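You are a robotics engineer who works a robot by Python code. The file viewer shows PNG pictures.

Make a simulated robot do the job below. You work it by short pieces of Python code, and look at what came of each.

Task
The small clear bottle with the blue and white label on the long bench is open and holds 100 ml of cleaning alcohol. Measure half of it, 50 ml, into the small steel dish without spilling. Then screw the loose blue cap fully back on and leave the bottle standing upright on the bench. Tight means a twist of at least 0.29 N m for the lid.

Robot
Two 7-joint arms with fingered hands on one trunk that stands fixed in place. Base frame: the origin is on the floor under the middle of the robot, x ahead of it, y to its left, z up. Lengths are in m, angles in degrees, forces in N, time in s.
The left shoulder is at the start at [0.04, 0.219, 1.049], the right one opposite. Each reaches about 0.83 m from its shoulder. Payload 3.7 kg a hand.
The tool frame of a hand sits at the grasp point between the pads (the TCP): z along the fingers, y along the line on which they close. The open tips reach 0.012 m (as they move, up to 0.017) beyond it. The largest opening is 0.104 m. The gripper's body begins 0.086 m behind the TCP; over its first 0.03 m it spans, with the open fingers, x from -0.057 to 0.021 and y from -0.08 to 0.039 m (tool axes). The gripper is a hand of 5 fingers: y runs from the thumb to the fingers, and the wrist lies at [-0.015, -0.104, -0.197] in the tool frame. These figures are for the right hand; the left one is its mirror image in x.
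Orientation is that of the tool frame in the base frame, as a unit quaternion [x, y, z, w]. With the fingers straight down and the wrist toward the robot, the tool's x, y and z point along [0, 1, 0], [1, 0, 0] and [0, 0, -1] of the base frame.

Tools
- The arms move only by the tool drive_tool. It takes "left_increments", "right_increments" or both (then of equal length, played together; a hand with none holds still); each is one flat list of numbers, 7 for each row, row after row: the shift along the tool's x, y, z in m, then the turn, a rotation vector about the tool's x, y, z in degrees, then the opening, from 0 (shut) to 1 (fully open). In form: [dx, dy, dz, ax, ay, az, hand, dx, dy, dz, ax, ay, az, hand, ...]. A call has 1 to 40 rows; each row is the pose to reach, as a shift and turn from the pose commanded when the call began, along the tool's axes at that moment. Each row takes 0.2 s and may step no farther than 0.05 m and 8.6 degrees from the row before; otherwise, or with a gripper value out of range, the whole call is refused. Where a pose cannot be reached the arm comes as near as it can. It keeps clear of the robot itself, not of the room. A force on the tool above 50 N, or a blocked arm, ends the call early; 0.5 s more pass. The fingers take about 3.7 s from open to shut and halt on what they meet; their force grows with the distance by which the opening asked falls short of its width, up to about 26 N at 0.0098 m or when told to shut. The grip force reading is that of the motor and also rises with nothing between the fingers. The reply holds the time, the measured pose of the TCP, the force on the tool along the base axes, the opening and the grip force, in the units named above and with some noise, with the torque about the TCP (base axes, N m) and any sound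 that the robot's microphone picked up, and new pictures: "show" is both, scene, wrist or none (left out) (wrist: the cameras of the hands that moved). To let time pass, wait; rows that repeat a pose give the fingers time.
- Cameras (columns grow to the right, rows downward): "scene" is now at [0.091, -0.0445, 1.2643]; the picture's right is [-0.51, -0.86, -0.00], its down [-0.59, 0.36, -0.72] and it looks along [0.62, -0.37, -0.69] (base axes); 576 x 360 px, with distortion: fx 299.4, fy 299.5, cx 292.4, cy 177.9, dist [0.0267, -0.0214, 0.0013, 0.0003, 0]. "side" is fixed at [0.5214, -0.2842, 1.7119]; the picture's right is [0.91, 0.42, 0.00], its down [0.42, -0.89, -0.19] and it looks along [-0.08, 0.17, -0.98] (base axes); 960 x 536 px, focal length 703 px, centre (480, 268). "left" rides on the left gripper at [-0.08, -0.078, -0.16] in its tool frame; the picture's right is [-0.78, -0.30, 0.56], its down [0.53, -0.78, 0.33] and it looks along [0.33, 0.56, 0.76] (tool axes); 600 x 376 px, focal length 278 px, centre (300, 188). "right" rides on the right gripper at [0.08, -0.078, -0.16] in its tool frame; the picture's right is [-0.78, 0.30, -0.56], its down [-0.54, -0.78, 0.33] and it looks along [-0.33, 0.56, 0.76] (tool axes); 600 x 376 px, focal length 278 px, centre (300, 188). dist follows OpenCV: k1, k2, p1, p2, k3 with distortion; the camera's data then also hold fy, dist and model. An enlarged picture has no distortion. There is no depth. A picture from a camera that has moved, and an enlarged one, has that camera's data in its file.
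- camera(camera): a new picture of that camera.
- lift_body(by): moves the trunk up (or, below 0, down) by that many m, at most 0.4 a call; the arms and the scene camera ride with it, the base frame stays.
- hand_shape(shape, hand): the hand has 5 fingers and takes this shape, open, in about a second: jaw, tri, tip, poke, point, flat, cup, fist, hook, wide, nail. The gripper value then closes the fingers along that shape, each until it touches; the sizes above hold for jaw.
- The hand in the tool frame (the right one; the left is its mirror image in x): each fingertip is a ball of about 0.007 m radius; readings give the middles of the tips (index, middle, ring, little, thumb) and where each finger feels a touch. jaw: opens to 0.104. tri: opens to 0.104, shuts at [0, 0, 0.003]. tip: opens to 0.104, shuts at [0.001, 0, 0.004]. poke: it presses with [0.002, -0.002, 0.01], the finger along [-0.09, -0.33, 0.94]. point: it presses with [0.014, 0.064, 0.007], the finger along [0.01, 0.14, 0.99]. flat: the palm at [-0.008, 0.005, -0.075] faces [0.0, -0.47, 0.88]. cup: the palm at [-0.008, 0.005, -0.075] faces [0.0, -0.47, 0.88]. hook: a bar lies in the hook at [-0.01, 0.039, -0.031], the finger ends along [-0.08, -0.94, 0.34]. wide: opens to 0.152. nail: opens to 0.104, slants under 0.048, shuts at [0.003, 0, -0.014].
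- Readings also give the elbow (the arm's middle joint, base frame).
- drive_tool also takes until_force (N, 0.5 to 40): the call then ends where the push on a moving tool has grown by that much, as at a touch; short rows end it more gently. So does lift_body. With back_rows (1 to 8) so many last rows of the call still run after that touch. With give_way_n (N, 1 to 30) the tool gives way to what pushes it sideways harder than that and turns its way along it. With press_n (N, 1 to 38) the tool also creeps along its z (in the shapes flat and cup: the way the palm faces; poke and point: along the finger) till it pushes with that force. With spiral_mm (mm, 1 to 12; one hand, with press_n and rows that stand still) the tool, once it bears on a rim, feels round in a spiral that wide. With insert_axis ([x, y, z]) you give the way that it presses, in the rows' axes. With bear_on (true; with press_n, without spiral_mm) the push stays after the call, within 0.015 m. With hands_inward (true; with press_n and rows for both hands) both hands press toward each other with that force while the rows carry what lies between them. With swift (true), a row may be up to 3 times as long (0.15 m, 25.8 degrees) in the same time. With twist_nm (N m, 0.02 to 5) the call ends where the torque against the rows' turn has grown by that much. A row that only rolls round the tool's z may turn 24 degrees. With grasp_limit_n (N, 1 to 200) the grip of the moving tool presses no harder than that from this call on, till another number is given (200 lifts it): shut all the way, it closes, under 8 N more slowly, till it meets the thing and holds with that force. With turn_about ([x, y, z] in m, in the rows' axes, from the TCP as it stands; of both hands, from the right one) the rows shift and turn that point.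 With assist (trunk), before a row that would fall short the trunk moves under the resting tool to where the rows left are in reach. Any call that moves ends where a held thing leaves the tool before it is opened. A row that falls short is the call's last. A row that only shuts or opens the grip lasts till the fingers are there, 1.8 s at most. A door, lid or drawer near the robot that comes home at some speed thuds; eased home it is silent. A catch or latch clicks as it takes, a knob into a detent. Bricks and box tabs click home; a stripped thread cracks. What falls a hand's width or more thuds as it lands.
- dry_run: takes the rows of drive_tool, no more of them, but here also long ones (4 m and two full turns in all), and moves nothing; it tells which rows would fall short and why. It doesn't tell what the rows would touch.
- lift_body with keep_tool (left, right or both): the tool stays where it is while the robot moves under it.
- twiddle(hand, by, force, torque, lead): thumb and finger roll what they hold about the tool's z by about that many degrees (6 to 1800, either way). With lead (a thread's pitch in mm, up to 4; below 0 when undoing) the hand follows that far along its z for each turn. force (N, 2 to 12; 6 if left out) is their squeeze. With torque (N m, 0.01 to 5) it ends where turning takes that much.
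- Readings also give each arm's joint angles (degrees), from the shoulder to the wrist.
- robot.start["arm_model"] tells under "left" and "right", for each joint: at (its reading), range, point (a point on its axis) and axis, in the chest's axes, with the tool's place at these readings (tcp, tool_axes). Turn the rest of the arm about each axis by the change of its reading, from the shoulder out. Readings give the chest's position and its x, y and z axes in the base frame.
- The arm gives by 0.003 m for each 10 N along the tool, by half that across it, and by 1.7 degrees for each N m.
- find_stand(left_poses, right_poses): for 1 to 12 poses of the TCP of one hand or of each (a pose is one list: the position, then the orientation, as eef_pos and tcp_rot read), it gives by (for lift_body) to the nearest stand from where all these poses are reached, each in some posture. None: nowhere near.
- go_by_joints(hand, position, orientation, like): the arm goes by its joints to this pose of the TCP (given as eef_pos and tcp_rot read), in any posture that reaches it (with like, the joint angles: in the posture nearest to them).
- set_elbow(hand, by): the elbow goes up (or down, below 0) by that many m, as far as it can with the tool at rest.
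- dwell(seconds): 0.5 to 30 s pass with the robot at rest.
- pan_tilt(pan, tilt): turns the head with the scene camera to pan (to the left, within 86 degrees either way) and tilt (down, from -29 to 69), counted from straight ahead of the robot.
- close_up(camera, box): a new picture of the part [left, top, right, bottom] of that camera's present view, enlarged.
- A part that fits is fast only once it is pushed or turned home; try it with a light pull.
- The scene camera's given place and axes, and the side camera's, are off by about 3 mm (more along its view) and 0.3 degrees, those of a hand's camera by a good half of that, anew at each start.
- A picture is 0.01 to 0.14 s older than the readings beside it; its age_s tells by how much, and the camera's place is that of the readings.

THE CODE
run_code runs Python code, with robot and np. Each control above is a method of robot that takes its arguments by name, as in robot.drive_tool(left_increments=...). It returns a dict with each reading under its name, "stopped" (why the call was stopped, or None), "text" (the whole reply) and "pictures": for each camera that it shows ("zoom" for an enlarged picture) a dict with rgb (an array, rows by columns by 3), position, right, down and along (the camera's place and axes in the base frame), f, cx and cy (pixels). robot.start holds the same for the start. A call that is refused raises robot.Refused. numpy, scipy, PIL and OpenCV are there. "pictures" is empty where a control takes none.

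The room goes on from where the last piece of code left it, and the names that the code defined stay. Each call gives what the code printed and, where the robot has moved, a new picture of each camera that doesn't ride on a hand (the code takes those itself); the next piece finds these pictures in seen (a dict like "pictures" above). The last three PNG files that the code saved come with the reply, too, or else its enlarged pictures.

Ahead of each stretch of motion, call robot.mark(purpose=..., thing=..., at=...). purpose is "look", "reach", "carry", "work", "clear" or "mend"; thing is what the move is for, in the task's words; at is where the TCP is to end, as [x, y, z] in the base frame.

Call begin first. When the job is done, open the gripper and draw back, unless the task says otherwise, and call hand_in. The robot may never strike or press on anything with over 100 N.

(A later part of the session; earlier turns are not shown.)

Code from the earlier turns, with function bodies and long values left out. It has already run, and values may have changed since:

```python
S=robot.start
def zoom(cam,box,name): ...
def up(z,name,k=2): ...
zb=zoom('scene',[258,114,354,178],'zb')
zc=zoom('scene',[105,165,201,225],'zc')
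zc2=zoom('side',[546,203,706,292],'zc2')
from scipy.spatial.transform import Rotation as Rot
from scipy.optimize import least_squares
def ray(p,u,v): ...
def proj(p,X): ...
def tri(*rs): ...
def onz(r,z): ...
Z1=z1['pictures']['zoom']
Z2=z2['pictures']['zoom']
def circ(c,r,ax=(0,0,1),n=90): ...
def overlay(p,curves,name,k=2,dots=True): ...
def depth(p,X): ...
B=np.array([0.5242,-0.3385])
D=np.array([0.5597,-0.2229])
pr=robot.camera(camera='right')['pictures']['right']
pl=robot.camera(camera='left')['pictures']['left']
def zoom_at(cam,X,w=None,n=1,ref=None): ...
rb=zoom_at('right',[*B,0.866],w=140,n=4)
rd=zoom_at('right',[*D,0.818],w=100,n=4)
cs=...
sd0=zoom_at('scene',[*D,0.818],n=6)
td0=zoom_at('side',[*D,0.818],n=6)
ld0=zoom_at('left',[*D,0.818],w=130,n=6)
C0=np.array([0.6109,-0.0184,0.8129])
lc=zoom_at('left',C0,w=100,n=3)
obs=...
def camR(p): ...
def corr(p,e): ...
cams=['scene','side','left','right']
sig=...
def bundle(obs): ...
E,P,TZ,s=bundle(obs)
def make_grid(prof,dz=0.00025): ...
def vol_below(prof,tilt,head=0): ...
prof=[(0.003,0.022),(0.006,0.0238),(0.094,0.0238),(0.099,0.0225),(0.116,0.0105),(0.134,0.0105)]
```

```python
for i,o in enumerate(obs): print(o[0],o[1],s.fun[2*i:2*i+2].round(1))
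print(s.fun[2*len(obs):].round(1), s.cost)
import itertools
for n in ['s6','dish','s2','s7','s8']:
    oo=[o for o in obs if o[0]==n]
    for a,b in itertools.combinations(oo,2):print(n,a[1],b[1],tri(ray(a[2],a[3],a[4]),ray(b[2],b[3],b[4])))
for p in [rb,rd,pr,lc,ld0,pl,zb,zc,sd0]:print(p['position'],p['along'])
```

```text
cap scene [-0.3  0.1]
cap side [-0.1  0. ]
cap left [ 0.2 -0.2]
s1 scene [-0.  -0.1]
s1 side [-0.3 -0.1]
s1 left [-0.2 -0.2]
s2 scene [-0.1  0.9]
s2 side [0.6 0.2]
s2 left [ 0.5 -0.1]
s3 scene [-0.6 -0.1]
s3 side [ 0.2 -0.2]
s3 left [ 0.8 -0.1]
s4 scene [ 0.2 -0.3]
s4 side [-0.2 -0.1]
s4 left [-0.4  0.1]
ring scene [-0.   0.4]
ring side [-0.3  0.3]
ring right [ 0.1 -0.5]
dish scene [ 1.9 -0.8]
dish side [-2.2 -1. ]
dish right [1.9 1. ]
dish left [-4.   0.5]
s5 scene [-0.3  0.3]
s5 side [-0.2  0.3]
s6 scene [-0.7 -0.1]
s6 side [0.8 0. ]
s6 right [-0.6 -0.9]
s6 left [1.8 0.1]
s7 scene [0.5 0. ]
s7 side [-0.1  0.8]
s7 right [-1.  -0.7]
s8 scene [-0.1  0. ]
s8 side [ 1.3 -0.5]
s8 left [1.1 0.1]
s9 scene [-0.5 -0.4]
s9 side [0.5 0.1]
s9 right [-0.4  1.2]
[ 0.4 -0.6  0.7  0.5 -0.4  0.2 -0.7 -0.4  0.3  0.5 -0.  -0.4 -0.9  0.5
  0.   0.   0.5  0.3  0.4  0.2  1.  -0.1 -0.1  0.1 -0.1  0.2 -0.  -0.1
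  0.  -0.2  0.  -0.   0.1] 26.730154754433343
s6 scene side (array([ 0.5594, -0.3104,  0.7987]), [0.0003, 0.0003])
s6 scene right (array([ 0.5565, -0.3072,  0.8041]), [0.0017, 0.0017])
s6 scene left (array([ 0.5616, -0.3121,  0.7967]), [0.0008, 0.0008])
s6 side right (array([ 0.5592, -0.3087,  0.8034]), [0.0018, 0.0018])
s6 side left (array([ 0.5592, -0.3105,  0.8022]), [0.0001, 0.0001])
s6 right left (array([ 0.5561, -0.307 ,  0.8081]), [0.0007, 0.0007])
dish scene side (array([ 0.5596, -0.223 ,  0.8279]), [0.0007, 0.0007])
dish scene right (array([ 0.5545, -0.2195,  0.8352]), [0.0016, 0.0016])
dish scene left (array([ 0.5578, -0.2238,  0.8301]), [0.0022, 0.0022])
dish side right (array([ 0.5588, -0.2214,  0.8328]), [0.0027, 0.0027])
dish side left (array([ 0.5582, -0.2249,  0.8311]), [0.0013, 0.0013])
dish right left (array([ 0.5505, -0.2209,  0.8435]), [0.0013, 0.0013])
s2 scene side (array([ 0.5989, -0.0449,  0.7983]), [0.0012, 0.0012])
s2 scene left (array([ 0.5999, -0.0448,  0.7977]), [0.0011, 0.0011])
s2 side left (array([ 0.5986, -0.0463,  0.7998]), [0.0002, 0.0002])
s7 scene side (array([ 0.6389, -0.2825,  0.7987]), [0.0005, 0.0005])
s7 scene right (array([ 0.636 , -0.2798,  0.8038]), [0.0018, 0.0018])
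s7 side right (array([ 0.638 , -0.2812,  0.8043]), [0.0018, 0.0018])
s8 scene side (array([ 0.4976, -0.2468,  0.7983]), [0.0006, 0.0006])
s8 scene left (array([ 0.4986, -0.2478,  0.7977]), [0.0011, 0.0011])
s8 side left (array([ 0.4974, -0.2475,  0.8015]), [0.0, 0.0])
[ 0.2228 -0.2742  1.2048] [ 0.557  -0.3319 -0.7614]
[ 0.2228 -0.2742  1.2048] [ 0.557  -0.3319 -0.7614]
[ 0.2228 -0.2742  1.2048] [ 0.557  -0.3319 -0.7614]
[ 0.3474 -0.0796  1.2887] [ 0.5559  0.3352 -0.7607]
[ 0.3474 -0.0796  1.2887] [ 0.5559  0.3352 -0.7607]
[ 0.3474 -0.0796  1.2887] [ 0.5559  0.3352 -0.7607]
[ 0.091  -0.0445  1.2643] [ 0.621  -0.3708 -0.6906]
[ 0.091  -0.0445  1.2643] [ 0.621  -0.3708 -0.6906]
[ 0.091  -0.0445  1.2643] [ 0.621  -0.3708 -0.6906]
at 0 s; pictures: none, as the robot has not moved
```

```python
obs=[o for o in obs if o[0]!='dish']
E,P,TZ,s=bundle(obs)
print(E,TZ,P['cap'],P['ring'],np.abs(s.fun).max(),s.cost)
cov=np.linalg.inv(s.jac.T@s.jac);print('sd TZ',np.sqrt(cov[24,24]),np.sqrt(np.diag(cov))[25:31])
AM=S['arm_model']
def fk(h,q,chest=np.array([0,-0.0029,1.0487])):
    m=AM[h];R=np.eye(3);t=np.zeros(3);pts=[]
    for i in range(7):
        a=np.array(m['axis'][i]);p=np.array(m['point'][i])
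        pts.append(R@p+t+chest)
        Ri=Rot.from_rotvec(a/np.linalg.norm(a)*np.radians(q[i]-m['at'][i])).as_matrix()
        t=t+R@(p-Ri@p);R=R@Ri
    return R@np.array(m['tcp'])+t+chest,R@np.array(m['tool_axes']).T,np.array(pts)
def ik(h,p,R,q0,w=1e-4):
    lo,hi=np.array(AM[h]['range']).T
    def r(q):
        pp,RR,_=fk(h,q);return np.r_[(pp-p)*10,Rot.from_matrix(RR@R.T).as_rotvec(),w*(q-q0)]
    s=least_squares(r,np.clip(q0,lo+1,hi-1),bounds=(lo,hi));return s.x,np.linalg.norm(s.fun[:6])
def Rside(psi):
    c,s_=np.cos(np.radians(psi)),np.sin(np.radians(psi));return np.array([[0,0,1],[s_,-c,0],[c,s_,0]],float).T
def Rdown(psi):
    c,s_=np.cos(np.radians(psi)),np.sin(np.radians(psi));return np.array([[-s_,c,0],[c,s_,0],[0,0,-1]],float).T
def Q(R):return Rot.from_matrix(R).as_quat()
def pose(r,h):return np.array(r[h+'_eef_pos']),Rot.from_quat(r[h+'_tcp_rot']).as_matrix()
cmd={h:pose(S,h) for h in ['left','right']}
def rows(h,path,base=None):
    p0,R0=base or cmd[h];out=[]
    for p,R,g in path: out+=[*(R0.T@(p-p0)),*np.degrees(Rot.from_matrix(R0.T@R).as_rotvec()),g]
    return [float(x) for x in out]
B=P['ring'][:2].copy();D=np.array([0.5565,-0.222])
def pour_pose(tilt,psi,lip,lip_t):
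    R0=Rside(psi);ax=R0@np.array([0,0.602,0.7985])
    R=Rot.from_rotvec(-ax*np.radians(tilt)).as_matrix()@R0
    return lip-R@lip_t,R
lip_t=np.array([0.061,0,-0.002])+0.011*np.array([0,-0.7985,0.602])
for psi in [10,20,30,40]:
    Rg=Rside(psi);pg=np.array([*B,0.876])
    pp,Rp=pour_pose(89,psi+10,np.array([*D,0.856]),lip_t)
    path=[(pg-0.08*Rg[:,2],Rg,1),(pg,Rg,1),(pg+[0,0,0.03],Rg,1),(pp,Rp,1),(np.array([0.53,-0.2,0.93]),Rside(psi+15),1),(np.array([0.53,-0.08,0.876]),Rside(psi+25),1)]
    print(psi,robot.dry_run(right_increments=rows('right',path))['text'])
    q=np.array(S['right_joint angles'])
    for p,R,_ in path:
        q,e=ik('right',p,R,q);print('  ',q.round(0),round(e,4),fk('right',q)[2][3])
print(Rp[:,0])
```

```text
{'scene': array([-0.0001, -0.0008,  0.0039,  0.0025, -0.0019,  0.001 ]), 'side': array([-0.0001, -0.0006,  0.0002,  0.0022, -0.0001, -0.0022]), 'left': array([-0.0006,  0.0003,  0.0002,  0.0001, -0.0016,  0.0019]), 'right': array([ 0.0003,  0.0006,  0.0001, -0.0011,  0.0003, -0.0006])} 0.8038136813758066 [ 0.6085 -0.0187  0.8188] [ 0.5234 -0.3363  0.919 ] 0.7734274077795935 3.226442414139724
sd TZ 0.004126066150111766 [0.0032 0.0019 0.004  0.0025 0.0018 0.0031]
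10 right hand would fall short: row 1, 2, 3, 4 (row 1: joint 4 at its end (1 is at the shoulder); short by 0.146 m and 75.0 degrees; another posture of the arm reaches the last pose; with assist the robot looks for a place from which the rows are in reach)
right fingertips at the last pose, as now bent (base frame): [[0.565, -0.125, 0.883], [0.566, -0.125, 0.866], [0.563, -0.128, 0.849], [0.546, -0.137, 0.834], [0.497, -0.03, 0.877]]
   [ 122.  102. -147.  140.  -10.  -56.  172.] 0.4636 [ 0.0018 -0.5328  1.0062]
   [  7.  49. -29. 121. -41. -69. 172.] 0.0003 [ 0.084  -0.452   0.8368]
   [ 10.  50. -27. 125. -36. -71. 168.] 0.0 [ 0.0922 -0.4578  0.8452]
   [ 31.  54. -52. 124. -32. -74.  86.] 0.0001 [ 0.1524 -0.4685  0.8863]
   [ 13.  30. -28. 129. -35. -63. 146.] 0.0001 [ 0.1192 -0.3698  0.7808]
   [ 13.  19. -40. 118. -47. -55. 150.] 0.0 [ 0.1237 -0.3103  0.7567]
20 right hand would fall short: row 1, 2, 3, 4 (row 1: joint 3, 7 at its end (1 is at the shoulder); short by 0.037 m and 18.0 degrees; another posture of the arm reaches the last pose; with assist the robot looks for a place from which the rows are in reach)
right fingertips at the last pose, as now bent (base frame): [[0.572, -0.118, 0.883], [0.573, -0.118, 0.866], [0.571, -0.121, 0.849], [0.556, -0.133, 0.834], [0.488, -0.036, 0.877]]
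   [ 124.  108. -147.  136.  -13.  -43.  172.] 0.3519 [-0.0226 -0.5258  0.9884]
   [ -1.  50. -18. 121. -38. -52. 172.] 0.0003 [ 0.054  -0.4608  0.8425]
   [  1.  53. -17. 125. -32. -55. 169.] 0.0 [ 0.0624 -0.4709  0.8556]
   [ 26.  59. -45. 122. -30. -57.  88.] 0.0001 [ 0.1285 -0.4849  0.8978]
   [  7.  29. -17. 129. -20. -48. 135.] 0.0 [ 0.0937 -0.37    0.7747]
   [  7.  17. -29. 119. -31. -38. 135.] 0.0 [ 0.0966 -0.3037  0.7484]
30 every row is in reach
right fingertips at the last pose, as now bent (base frame): [[0.578, -0.11, 0.883], [0.579, -0.11, 0.866], [0.577, -0.113, 0.849], [0.565, -0.128, 0.834], [0.482, -0.044, 0.877]]
   [ 14.  90. -59. 126. 126.  60.  42.] 0.0001 [ 0.0535 -0.5376  1.0376]
   [ 25.  75. -57. 119. 137.  54.  24.] 0.0 [ 0.0917 -0.5223  0.9656]
   [ 28.  78. -56. 122. 143.  53.  21.] 0.0 [ 0.0888 -0.5267  0.9812]
   [ 50.  70. -73. 118. 146.  47. -72.] 0.0001 [ 0.1407 -0.5113  0.9715]
   [ 29.  62. -49. 126. 153.  46.  -3.] 0.0001 [ 0.1308 -0.4927  0.9138]
   [ 31.  44. -57. 118. 144.  42.  -8.] 0.0 [ 0.1716 -0.4276  0.8482]
40 every row is in reach
right fingertips at the last pose, as now bent (base frame): [[0.583, -0.101, 0.883], [0.584, -0.101, 0.866], [0.582, -0.104, 0.849], [0.572, -0.121, 0.834], [0.476, -0.053, 0.877]]
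   [ 20.  93. -64. 118. 111.  48.  59.] 0.0001 [ 0.0479 -0.538   1.0534]
   [ 29.  79. -62. 115. 126.  41.  39.] 0.0 [ 0.0849 -0.5289  0.9888]
   [ 32.  82. -60. 118. 132.  40.  35.] 0.0 [ 0.0795 -0.5323  1.0046]
   [ 55.  72. -78. 112. 135.  32. -58.] 0.0002 [ 0.1376 -0.516   0.9865]
   [ 36.  68. -56. 122. 147.  31.  10.] 0.0001 [ 0.1268 -0.5092  0.9501]
   [ 38.  50. -63. 114. 141.  29.   4.] 0.0 [ 0.18   -0.4514  0.8827]
[-0.2247  0.9743  0.0174]
at 0 s; pictures: scene, side
```

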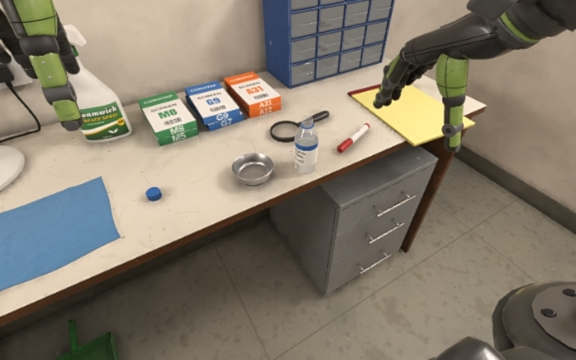

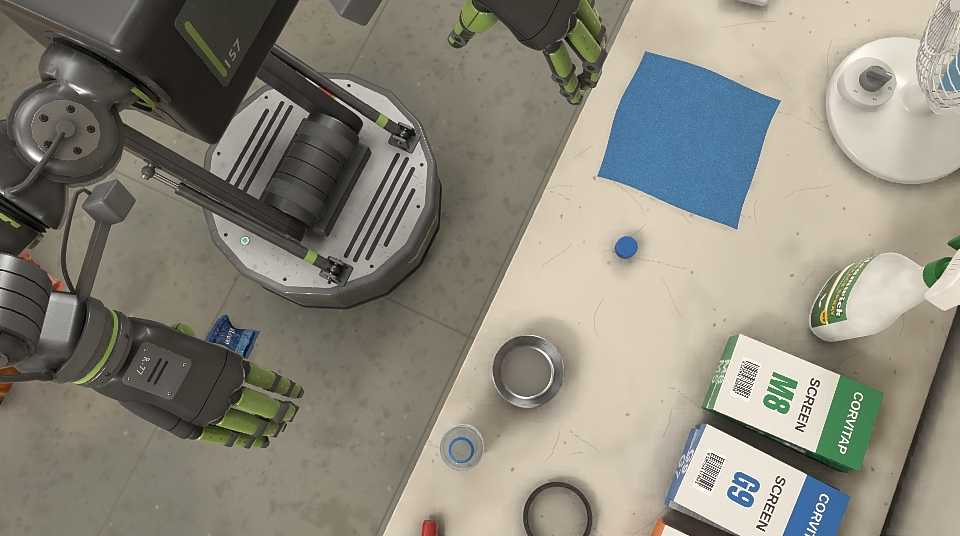

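```python
from scipy.spatial.transform import Slerp
def ease(n):
    t=np.arange(1,n+1)/n;return 0.5-0.5*np.cos(np.pi*t)
def bez(pts,s):
    pts=[np.array(p,float) for p in pts]
    while len(pts)>1:pts=[a+(b-a)*s for a,b in zip(pts,pts[1:])]
    return pts[0]
def curve(p0,R0,ctrl,R1,g0,g1,n,rot_end=1.0):
    sl=Slerp([0,1],Rot.from_matrix([R0,R1]))
    return [(bez([p0,*ctrl],s),sl(min(1,s/rot_end)).as_matrix(),g0+(g1-g0)*s) for s in ease(n)]
def steps(h,path,base=None):
    pr_=[base or cmd[h]]+[(p,R) for p,R,_ in path]
    return max(np.linalg.norm(a[0]-b[0]) for a,b in zip(pr_,pr_[1:])),max(np.degrees(Rot.from_matrix(a[1].T@b[1]).magnitude()) for a,b in zip(pr_,pr_[1:]))
def trace(h,path,q,every=3):
    q=np.array(q,float)
    for i,(p,R,_) in enumerate(path):
        q,e=ik(h,p,R,q)
        if i%every==0 or i==len(path)-1:print('  ',i,q.round(0),round(e,4),fk(h,q)[2][3].round(2),fk(h,q)[2][6].round(2))
    return q
PSI=42
Rg=Rside(PSI);pg=np.array([*B,0.879])
pre=pg-0.085*Rg[:,2]+[0,0,0.025]
path=curve(*cmd['right'],[[0.42,-0.40,1.0],pre],Rg,1,0.85,26)
print(steps('right',path));trace('right',path,S['right_joint angles'],2)
print(robot.dry_run(right_increments=rows('right',path))['text'])
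```

```text
(np.float64(0.013179355479416668), np.float64(5.99208257355805))
   0 [ 60. 101. -16. 131. 103. -89.  38.] 0.0 [ 0.   -0.53  1.09] [ 0.23 -0.37  1.2 ]
   2 [ 62. 103. -21. 131. 103. -84.  38.] 0.0 [-0.01 -0.53  1.1 ] [ 0.23 -0.38  1.19]
   4 [ 65. 107. -28. 130. 103. -76.  38.] 0.0 [-0.03 -0.53  1.1 ] [ 0.24 -0.39  1.18]
   6 [ 67. 110. -37. 128. 104. -65.  38.] 0.0 [-0.04 -0.52  1.1 ] [ 0.25 -0.41  1.16]
   8 [ 69. 113. -47. 127. 104. -54.  40.] 0.0 [-0.06 -0.52  1.1 ] [ 0.26 -0.43  1.14]
   10 [ 70. 114. -57. 126. 105. -40.  42.] 0.0 [-0.06 -0.52  1.1 ] [ 0.27 -0.45  1.11]
   12 [ 70. 115. -67. 125. 105. -26.  45.] 0.0 [-0.07 -0.52  1.1 ] [ 0.27 -0.46  1.07]
   14 [ 69. 113. -76. 125. 106. -11.  48.] 0.0 [-0.06 -0.52  1.09] [ 0.28 -0.47  1.03]
   16 [ 69. 110. -85. 123. 107.   3.  50.] 0.0 [-0.05 -0.52  1.08] [ 0.28 -0.47  0.99]
   18 [ 69. 107. -93. 122. 107.  16.  54.] 0.0 [-0.03 -0.53  1.07] [ 0.29 -0.46  0.95]
   20 [ 68. 103. -99. 121. 107.  26.  57.] 0.0 [-0.01 -0.53  1.07] [ 0.29 -0.45  0.92]
   22 [  67.   99. -102.  120.  108.   34.   60.] 0.0 [ 0.01 -0.54  1.06] [ 0.3  -0.45  0.9 ]
   24 [  67.   98. -103.  119.  108.   38.   61.] 0.0 [ 0.02 -0.54  1.05] [ 0.3  -0.44  0.89]
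   25 [  67.   97. -104.  119.  109.   39.   61.] 0.0 [ 0.02 -0.54  1.05] [ 0.3  -0.44  0.89]
every row is in reach
right fingertips at the last pose, as now bent (base frame): [[0.5, -0.434, 0.912], [0.502, -0.434, 0.895], [0.499, -0.436, 0.878], [0.483, -0.448, 0.863], [0.421, -0.347, 0.906]]
at 0 s; pictures: scene, side
```

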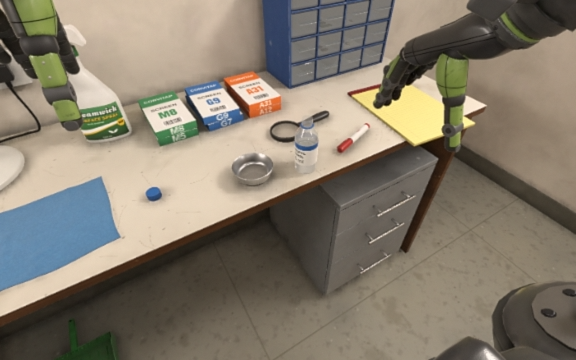

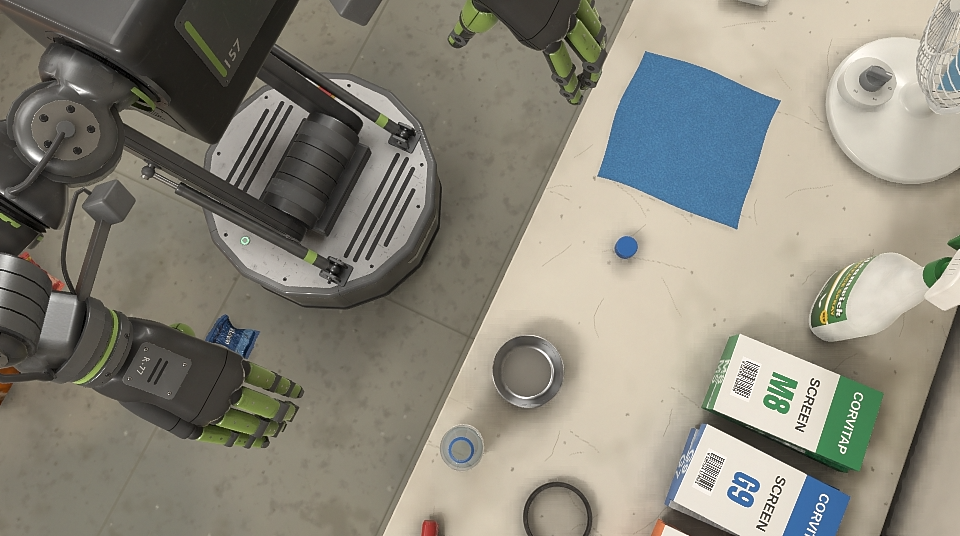

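```python
log=[]
def brief(r,hs=('left','right')):
    print('t',r['time'],'stopped',r['stopped'])
    for h in hs:
        p,R=pose(r,h)
        print(h,p,'err mm',((p-cmd[h][0])*1000).round(1),'deg',np.degrees(Rot.from_matrix(R@cmd[h][1].T).as_rotvec()).round(2),'F',r[h+'_wrist_force'],'T',r[h+'_wrist_torque'],'w',r[h+'_grip_width'],'gf',r[h+'_gripper_force'],'q',r[h+'_joint angles'])
def drive(left=None,right=None,**kw):
    global last
    a={}
    if left:a['left_increments']=rows('left',left)
    if right:a['right_increments']=rows('right',right)
    r=robot.drive_tool(**a,**kw);last=r;log.append(r)
    for h,pa in (('left',left),('right',right)):
        if pa: cmd[h]=(np.array(pa[-1][0]),pa[-1][1]) if not r['stopped'] and 'press_n' not in kw else pose(r,h)
    brief(r,[h for h,pa in (('left',left),('right',right)) if pa])
    return r
robot.mark(purpose='reach',thing='small clear bottle',at=pre.tolist())
r=drive(right=path,show='wrist')
print(r['text'])
pr1=r['pictures']['right'];up(pr1,'r')
rb1=zoom_at('right',[*B,0.866],w=260,n=4);up(rb1,'rb')
rd1=zoom_at('right',[*D,0.818],w=160,n=4);up(rd1,'rd')
```

```text
t 6.1 stopped None
right [ 0.4592 -0.3923  0.9052] err mm [-1.   0.8  1.2] deg [-0.08 -0.03  0.17] F [0.2, 0.4, 0.3] T [0.02, -0.02, 0.0] w 0.0869 gf 0.0 q [68.3, 98.0, -104.8, 119.5, 108.3, 38.1, 60.6]
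time: 6.1
left_eef_pos: [0.4265, -0.0002, 1.1284]
left_tcp_rot: [0.707, 0.707, 0.0, -0.001]
left_wrist_force: [0.1, 0.5, 0.1]
left_wrist_torque: [-0.01, -0.02, 0.02]
left_grip_width: 0.1035
left_gripper_force: 0.0
left_shape: jaw
left_fingertips: [[-0.0057, 0.0576, 0.003], [0.0106, 0.0592, 0.0048], [0.0287, 0.0603, -0.0008], [0.0431, 0.0576, -0.0188], [0.0001, -0.0587, 0.0017]]
left_joint angles: [130.7, 17.8, -85.4, 95.0, 94.1, -95.5, 77.5]
left_elbow: [0.2719, 0.2968, 1.2527]
right_eef_pos: [0.4592, -0.3923, 0.9052]
right_tcp_rot: [0.66, 0.255, 0.66, -0.254]
right_wrist_force: [0.2, 0.4, 0.3]
right_wrist_torque: [0.02, -0.02, 0.0]
right_grip_width: 0.0869
right_gripper_force: 0.0
right_shape: jaw
right_fingertips: [[0.006, 0.0513, 0.0041], [-0.0114, 0.0525, 0.0039], [-0.0272, 0.0523, 0.0003], [-0.0428, 0.0523, -0.0156], [0.0004, -0.0518, 0.0031]]
right_joint angles: [68.3, 98.0, -104.8, 119.5, 108.3, 38.1, 60.6]
right_elbow: [0.0167, -0.5342, 1.0536]
right joints allow a turn about the tool's z of: [130.0, -310.0]
trunk travel left (down, up): [-0.286, 0.185]
chest position: [-0.0002, -0.003, 1.05]
chest axes: [[1.0, 0.0, -0.0005], [0.0, 1.0, 0.0019], [0.0005, -0.0019, 1.0]]
head pan, tilt: [-30.9, 43.6]
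at 6 s; pictures: scene, side, r.png, rb.png, rd.png
```

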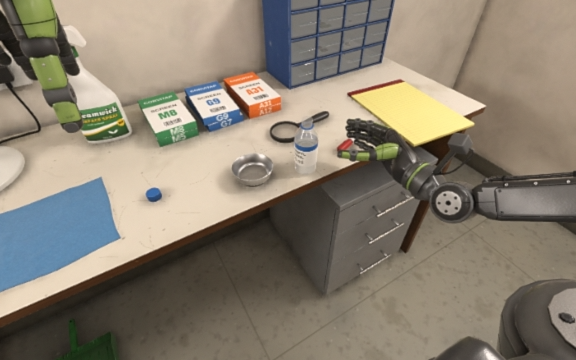

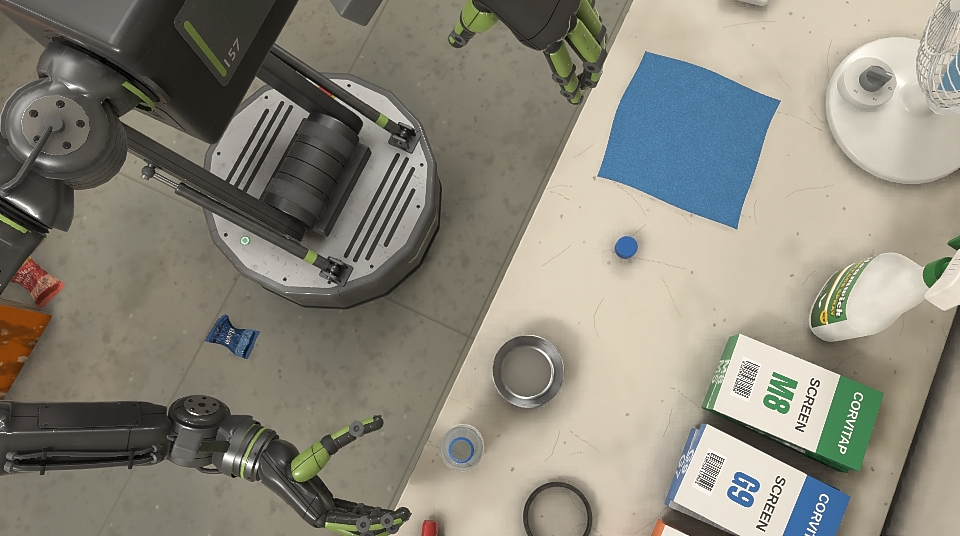

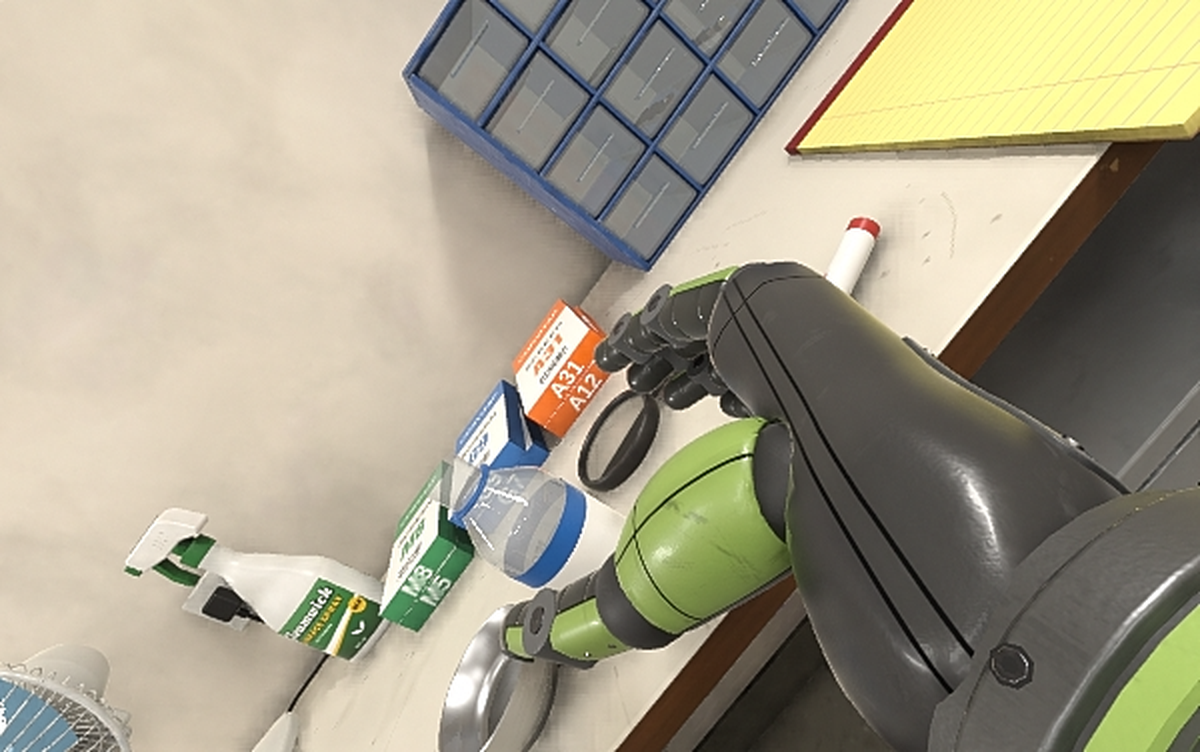

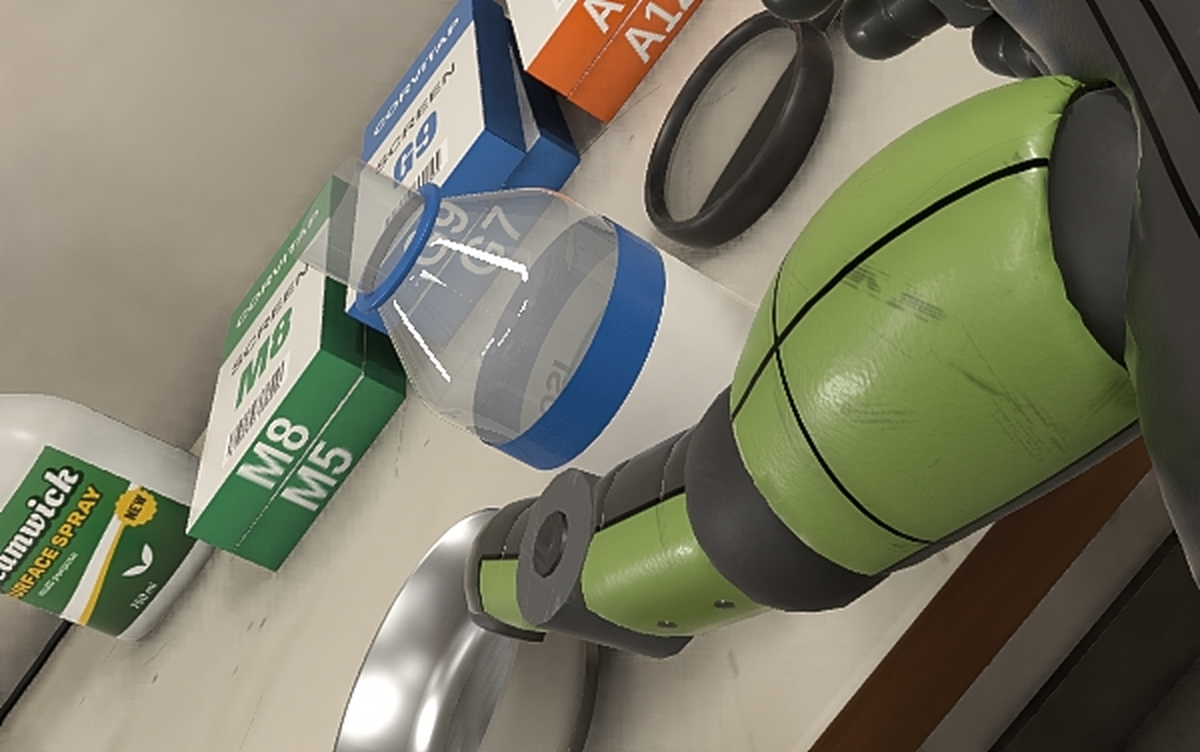

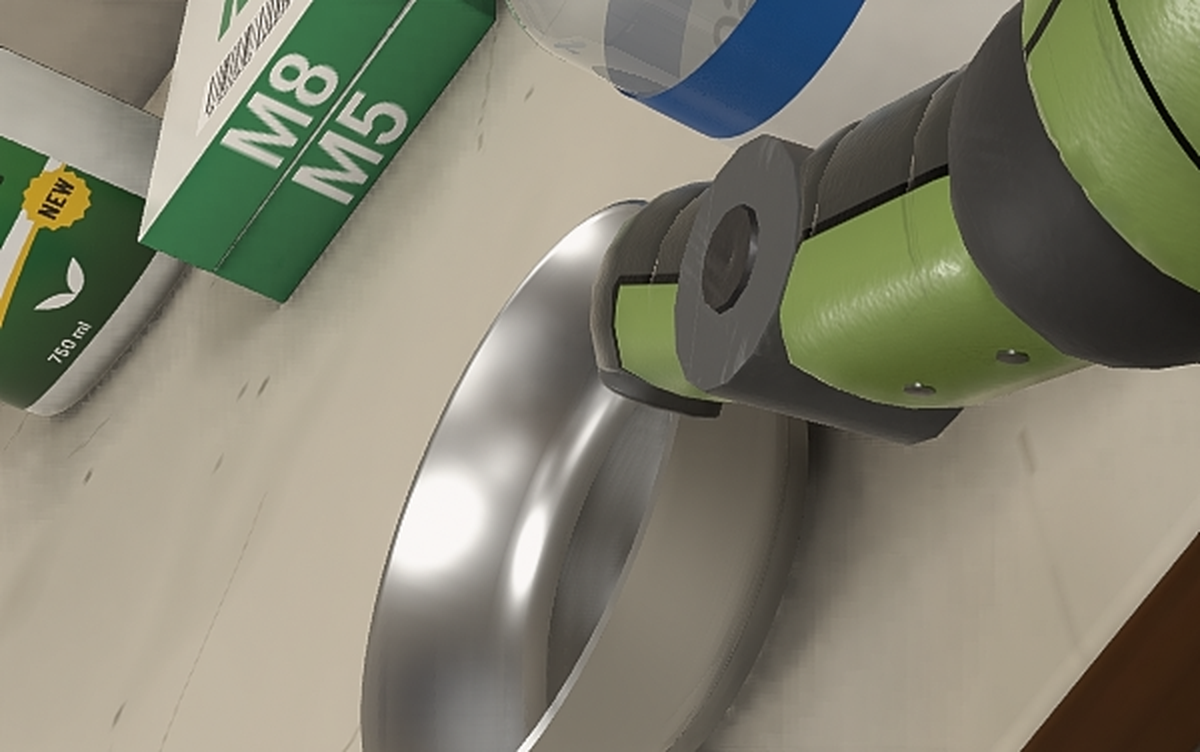

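```python
obs.append(('ring','right',rb1,398/2,246/2))
obs.append(('s7','right',rd1,528/2,93/2))
E,P,TZ,s=bundle(obs)
print(E,TZ,P['cap'],P['ring'],s.fun[2*len(obs)-4:2*len(obs)],s.cost)
cov=np.linalg.inv(s.jac.T@s.jac);print('sd TZ',np.sqrt(cov[24,24]),np.sqrt(np.diag(cov))[25:31])
B=P['ring'][:2].copy();RZ=P['ring'][2]
rb2=zoom_at('right',[*B,0.902],w=140,n=4)
def bottle_curves(ring,ax=np.array([0,0,1.]),lst=None):
    lst=lst or [(0,0.014),(0.0165,0.011),(-0.0352,0.0253),(-0.047,0.0253),(-0.089,0.0253),(-0.1135,0.0245)]
    return [circ(ring+ax*dz,r,ax) for dz,r in lst]
def silhouette(p,ring,ax,prof):
    v=np.cross(ax,ring-p['position']);v/=np.linalg.norm(v)
    zs=np.linspace(prof[0][0],prof[-1][0],120);rs=np.interp(zs,*zip(*prof))
    return [ring+np.outer(zs,ax)+sg*np.outer(rs,v) for sg in (1,-1)]
oprof=[(-0.116,0.025),(-0.026,0.025),(-0.022,0.024),(-0.001,0.011),(0.0165,0.011)]
q=corr(rb2,E['right'])
overlay(q,bottle_curves(P['ring'])+silhouette(q,P['ring'],np.array([0,0,1.]),oprof),'o1')
q=corr(rb,E['right'])
overlay(q,bottle_curves(P['ring'])+[circ(P['ring']-[0,0,0.056],0.0238)],'o2')
q=corr(rd1,E['right'])
D=onz(ray(corr(td0,E['side']),479.5,268.5),TZ+0.03)[:2];print(D)
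overlay(q,[circ([*D,TZ+0.030],0.045),circ([*D,TZ],0.031),circ([*D,TZ+0.003],0.0305)],'o3')
```

```text
{'scene': array([ 0.0099, -0.0026,  0.0214,  0.0221, -0.012 , -0.0014]), 'side': array([ 0.0135,  0.0214,  0.035 ,  0.0377, -0.0405, -0.0183]), 'left': array([ 0.0066,  0.0016, -0.0054, -0.0067,  0.0101, -0.008 ]), 'right': array([-0.0144,  0.0113, -0.0034,  0.0414,  0.0399, -0.0288])} 0.8462316713667072 [ 0.5745 -0.0347  0.8588] [ 0.5134 -0.333   0.9302] [-26.7575   5.477   24.4022  -4.3629] 1770.3959167483893
sd TZ 0.0011097648979211466 [0.0022 0.0013 0.0013 0.0019 0.0007 0.0008]
[ 0.5333 -0.2217]
at 6 s; pictures: o1.png, o2.png, o3.png
```

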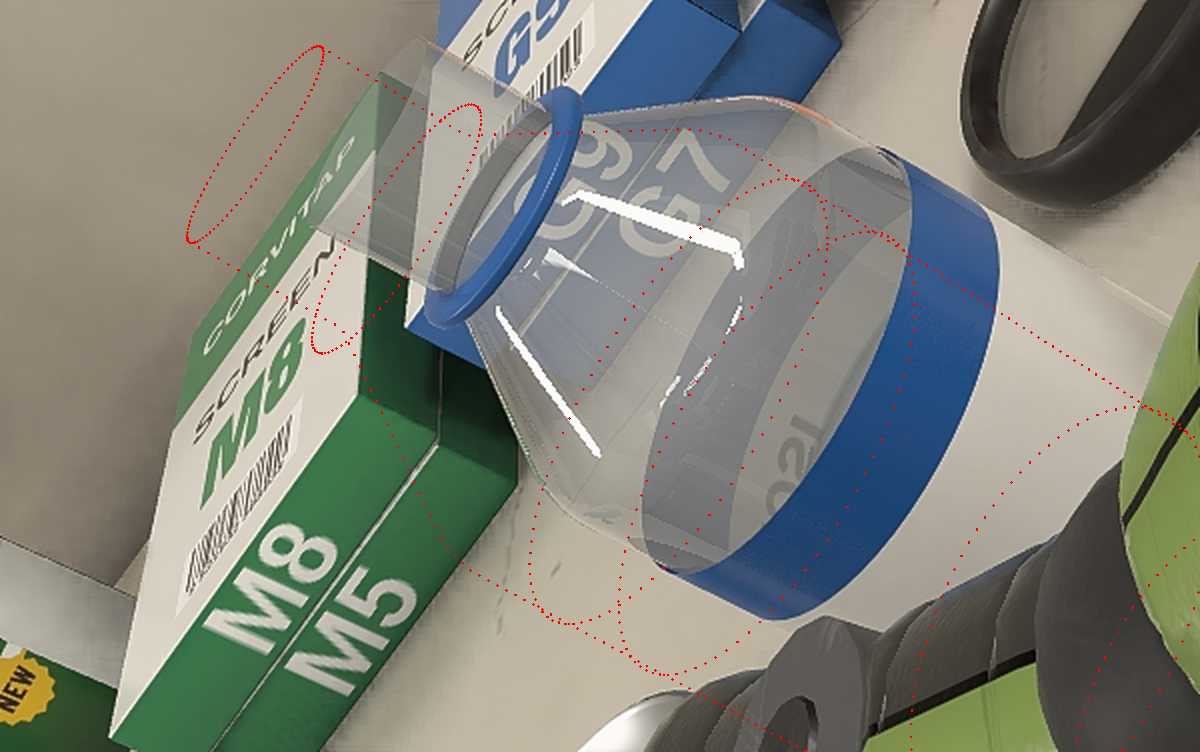

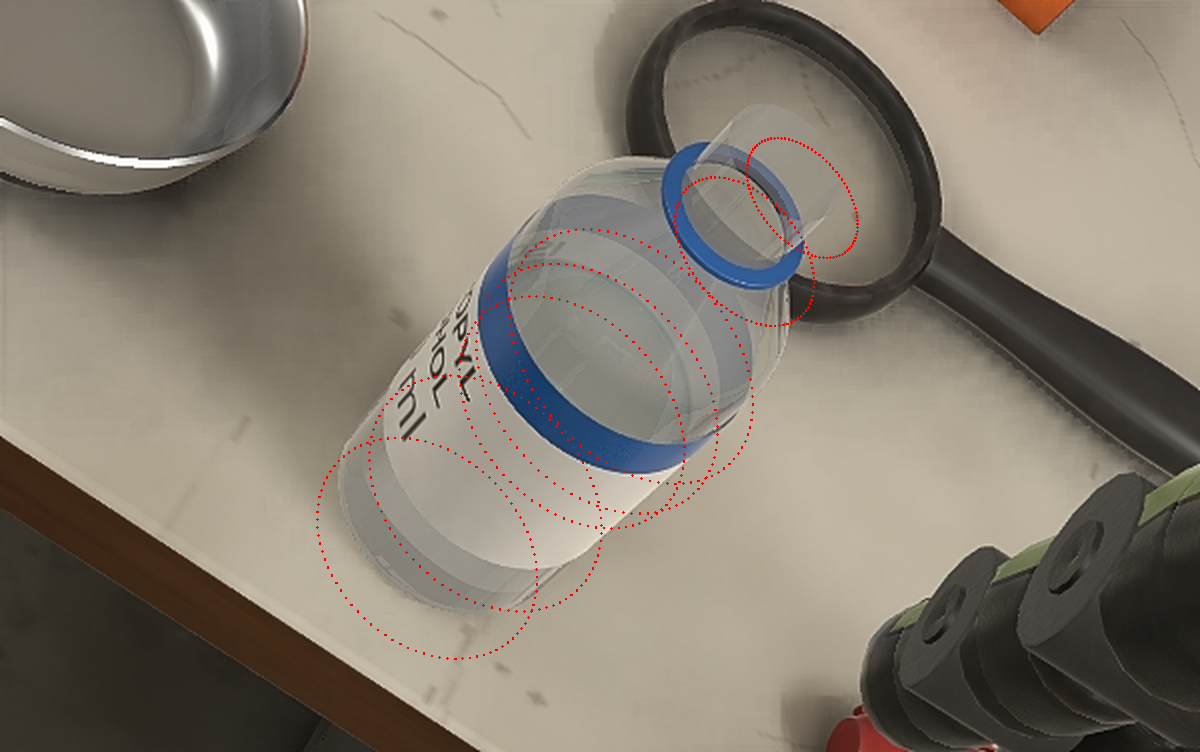

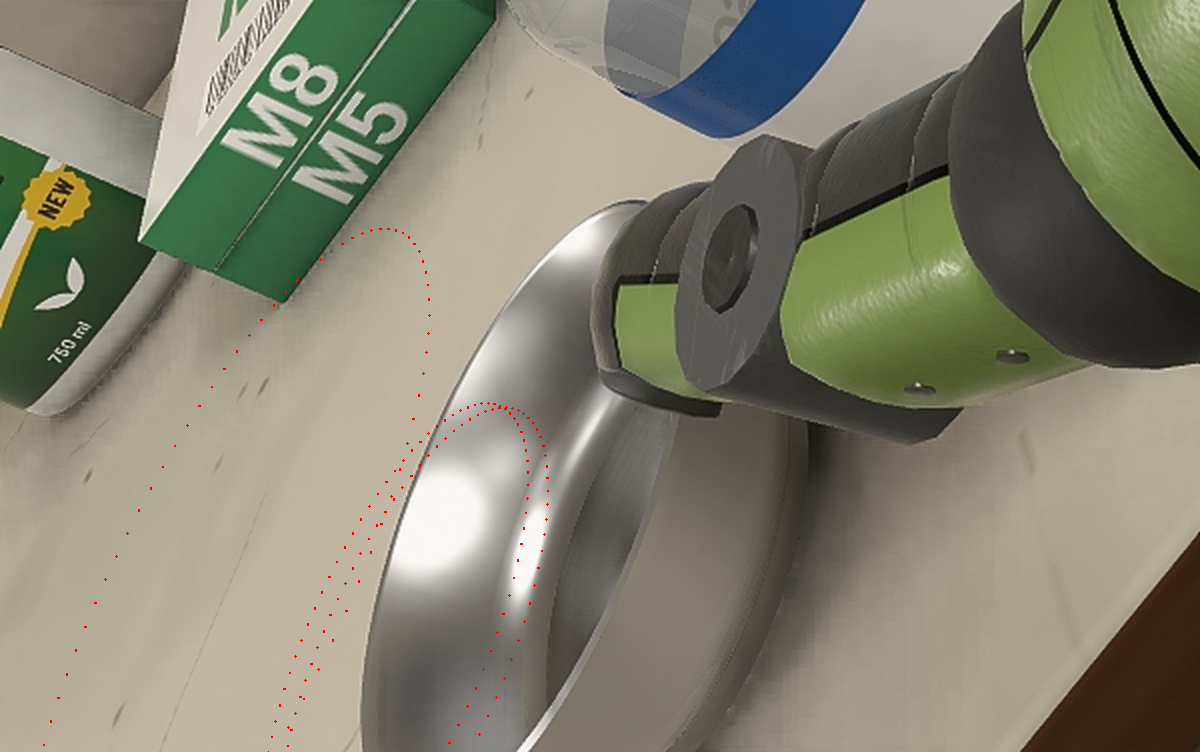

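```python
obs=obs[:-2]
obs.append(('ring','right',rb2,504/2,207/2))
E,P,TZ,s=bundle(obs)
print(E,TZ,P['cap'],P['ring'],s.fun[2*len(obs)-2:2*len(obs)],s.cost)
cov=np.linalg.inv(s.jac.T@s.jac);print('sd TZ',np.sqrt(cov[24,24]),np.sqrt(np.diag(cov))[25:31])
B=P['ring'][:2].copy();RZ=P['ring'][2]
q=corr(rb2,E['right'])
overlay(q,bottle_curves(P['ring'])+silhouette(q,P['ring'],np.array([0,0,1.]),oprof),'o1')
q=corr(rb,E['right'])
overlay(q,bottle_curves(P['ring'])+[circ(P['ring']-[0,0,0.056],0.0238)],'o2')
q=corr(rd1,E['right'])
D=onz(ray(corr(td0,E['side']),479.5,268.5),TZ+0.03)[:2];print(D)
overlay(q,[circ([*D,TZ+0.030],0.045),circ([*D,TZ],0.031),circ([*D,TZ+0.003],0.0305)],'o3')
```

```text
{'scene': array([ 0.0002,  0.    ,  0.0034,  0.0019, -0.0017,  0.0009]), 'side': array([ 0.0002, -0.0001, -0.0022,  0.0013,  0.0005, -0.0022]), 'left': array([-0.0005,  0.0002,  0.0007,  0.0001, -0.0016,  0.0019]), 'right': array([ 0.0003,  0.0015,  0.0003, -0.0021,  0.0008, -0.0005])} 0.8002533769861228 [ 0.6106 -0.0183  0.8154] [ 0.5248 -0.3377  0.9164] [-0.0801  0.0957] 3.7346268758731256
sd TZ 0.001440861294519328 [0.0023 0.0014 0.0015 0.0019 0.0007 0.0009]
[ 0.5597 -0.2225]
at 6 s; pictures: o1.png, o2.png, o3.png
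```

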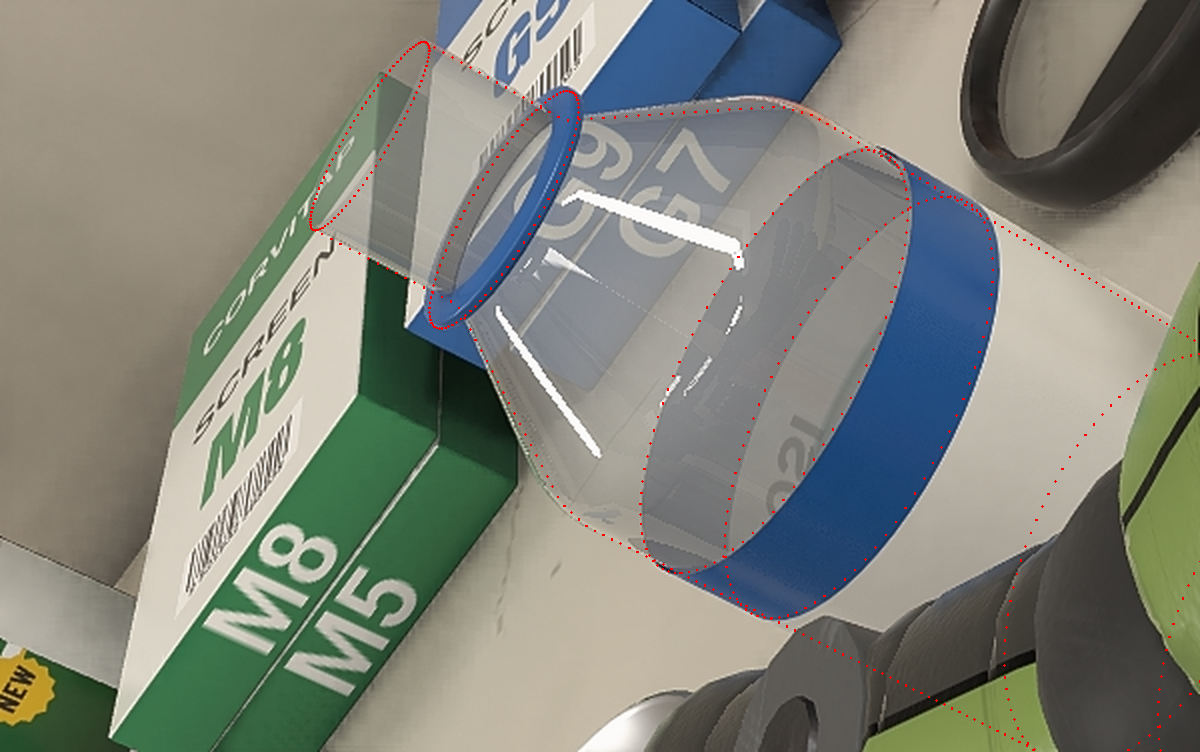

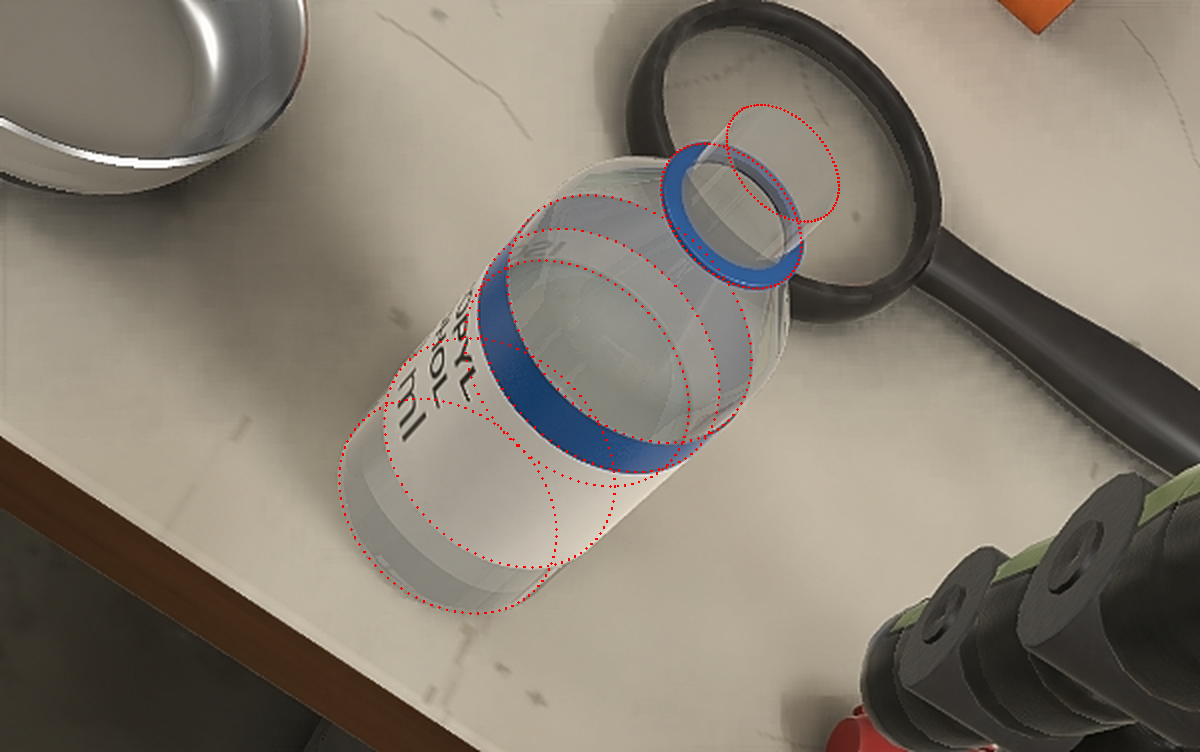

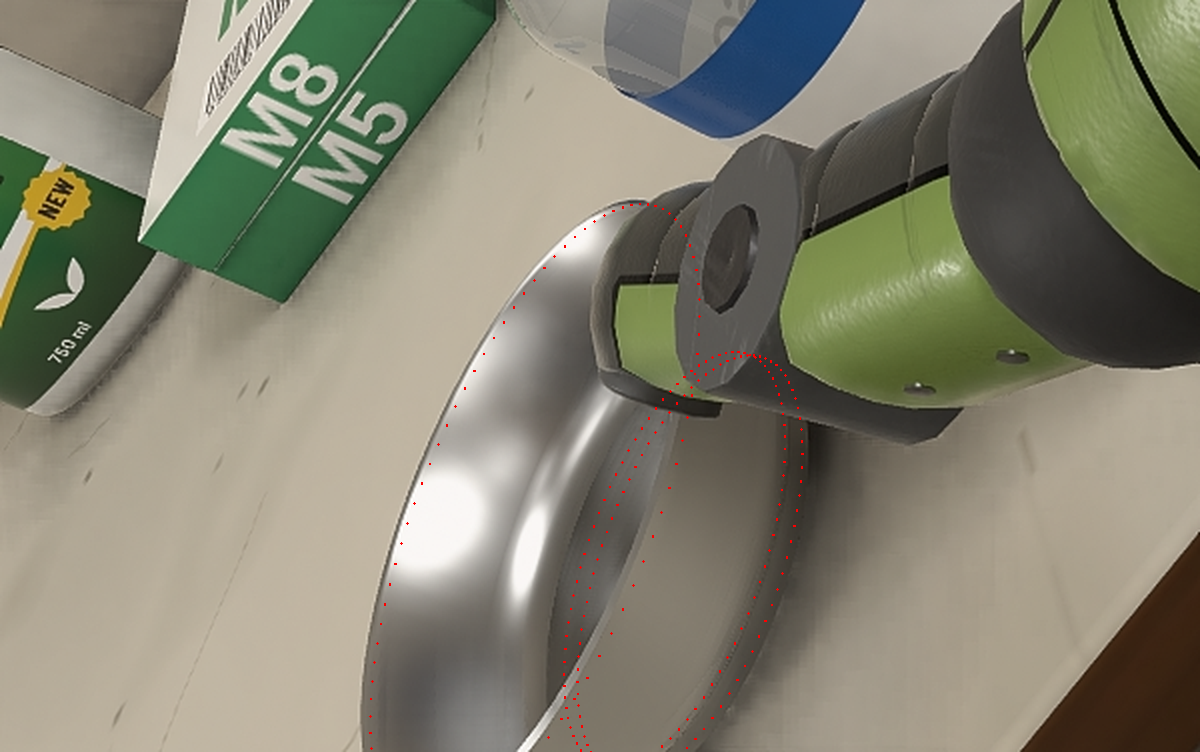

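```python
offR=np.array([-0.001,0.0008,0.0012])
pg=np.array([*B,0.875])+0.002*Rg[:,2]-offR
p0=cmd['right'][0]
path=curve(p0,Rg,[pg-0.03*Rg[:,2]+[0,0,0.003],pg],Rg,0.85,0.75,9)
robot.mark(purpose='reach',thing='small clear bottle',at=pg.tolist())
path+=[(pg,Rg,0.75),(pg,Rg,0.0)]
r=drive(right=path,grasp_limit_n=15,show='wrist')
print(r['text'])
g1=zoom_at('right',[*B,0.895],w=220,n=3);up(g1,'g1')
g2=zoom_at('scene',[*B,0.866],w=130,n=3);up(g2,'g2')
g3=zoom_at('side',[*B,0.88],n=3);up(g3,'g3',1)
```

```text
t 10.2 stopped None
right [ 0.5271 -0.3364  0.8751] err mm [-0.2  0.8  1.3] deg [-0.23 -0.09  0.17] F [0.9, 0.2, 1.1] T [0.0, -0.05, 0.05] w 0.0418 gf 15.2 q [67.1, 80.5, -103.4, 112.9, 122.1, 44.2, 47.5]
time: 10.2
left_eef_pos: [0.4264, 0.0005, 1.1261]
left_tcp_rot: [0.707, 0.707, 0.0, -0.001]
left_wrist_force: [0.3, -1.2, -0.7]
left_mean force: [-0.02, 0.05, -0.02]
left_wrist_torque: [0.02, 0.01, -0.03]
left_grip_width: 0.1035
left_gripper_force: 0.2
left_shape: jaw
left_fingertips: [[-0.0057, 0.0576, 0.003], [0.0106, 0.0592, 0.0048], [0.0287, 0.0603, -0.0008], [0.0431, 0.0576, -0.0188], [0.0001, -0.0587, 0.0017]]
left_joint angles: [130.7, 17.8, -85.4, 94.9, 94.1, -95.5, 77.5]
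left_elbow: [0.2719, 0.2968, 1.2527]
right_eef_pos: [0.5271, -0.3364, 0.8751]
right_tcp_rot: [0.66, 0.256, 0.66, -0.253]
right_wrist_force: [0.9, 0.2, 1.1]
right_mean force: [0.03, -0.09, 0.27]
right_wrist_torque: [0.0, -0.05, 0.05]
right_grip_width: 0.0418
right_gripper_force: 15.2
right_shape: jaw
right_fingertips: [[0.0052, 0.028, 0.0043], [-0.011, 0.0287, 0.0042], [-0.0281, 0.0285, -0.0002], [-0.041, 0.0256, -0.0114], [0.0013, -0.0297, 0.0033]]
right_touch: [[0.0064, 0.0232, 0.0037], [-0.0108, 0.0229, 0.0042], [-0.027, 0.022, -0.0005], [-0.0424, 0.0217, -0.0106], [0.0015, -0.0257, 0.0036]]
right_joint angles: [67.1, 80.5, -103.4, 112.9, 122.1, 44.2, 47.5]
right_elbow: [0.103, -0.5296, 1.0186]
right joints allow a turn about the tool's z of: [30.0, -290.0]
trunk travel left (down, up): [-0.286, 0.185]
chest position: [0.0003, -0.0029, 1.05]
chest axes: [[1.0, 0.0, -0.0009], [0.0, 1.0, 0.0018], [0.0009, -0.0018, 1.0]]
head pan, tilt: [-30.9, 43.6]
at 10 s; pictures: scene, side, g1.png, g2.png, g3.png
```

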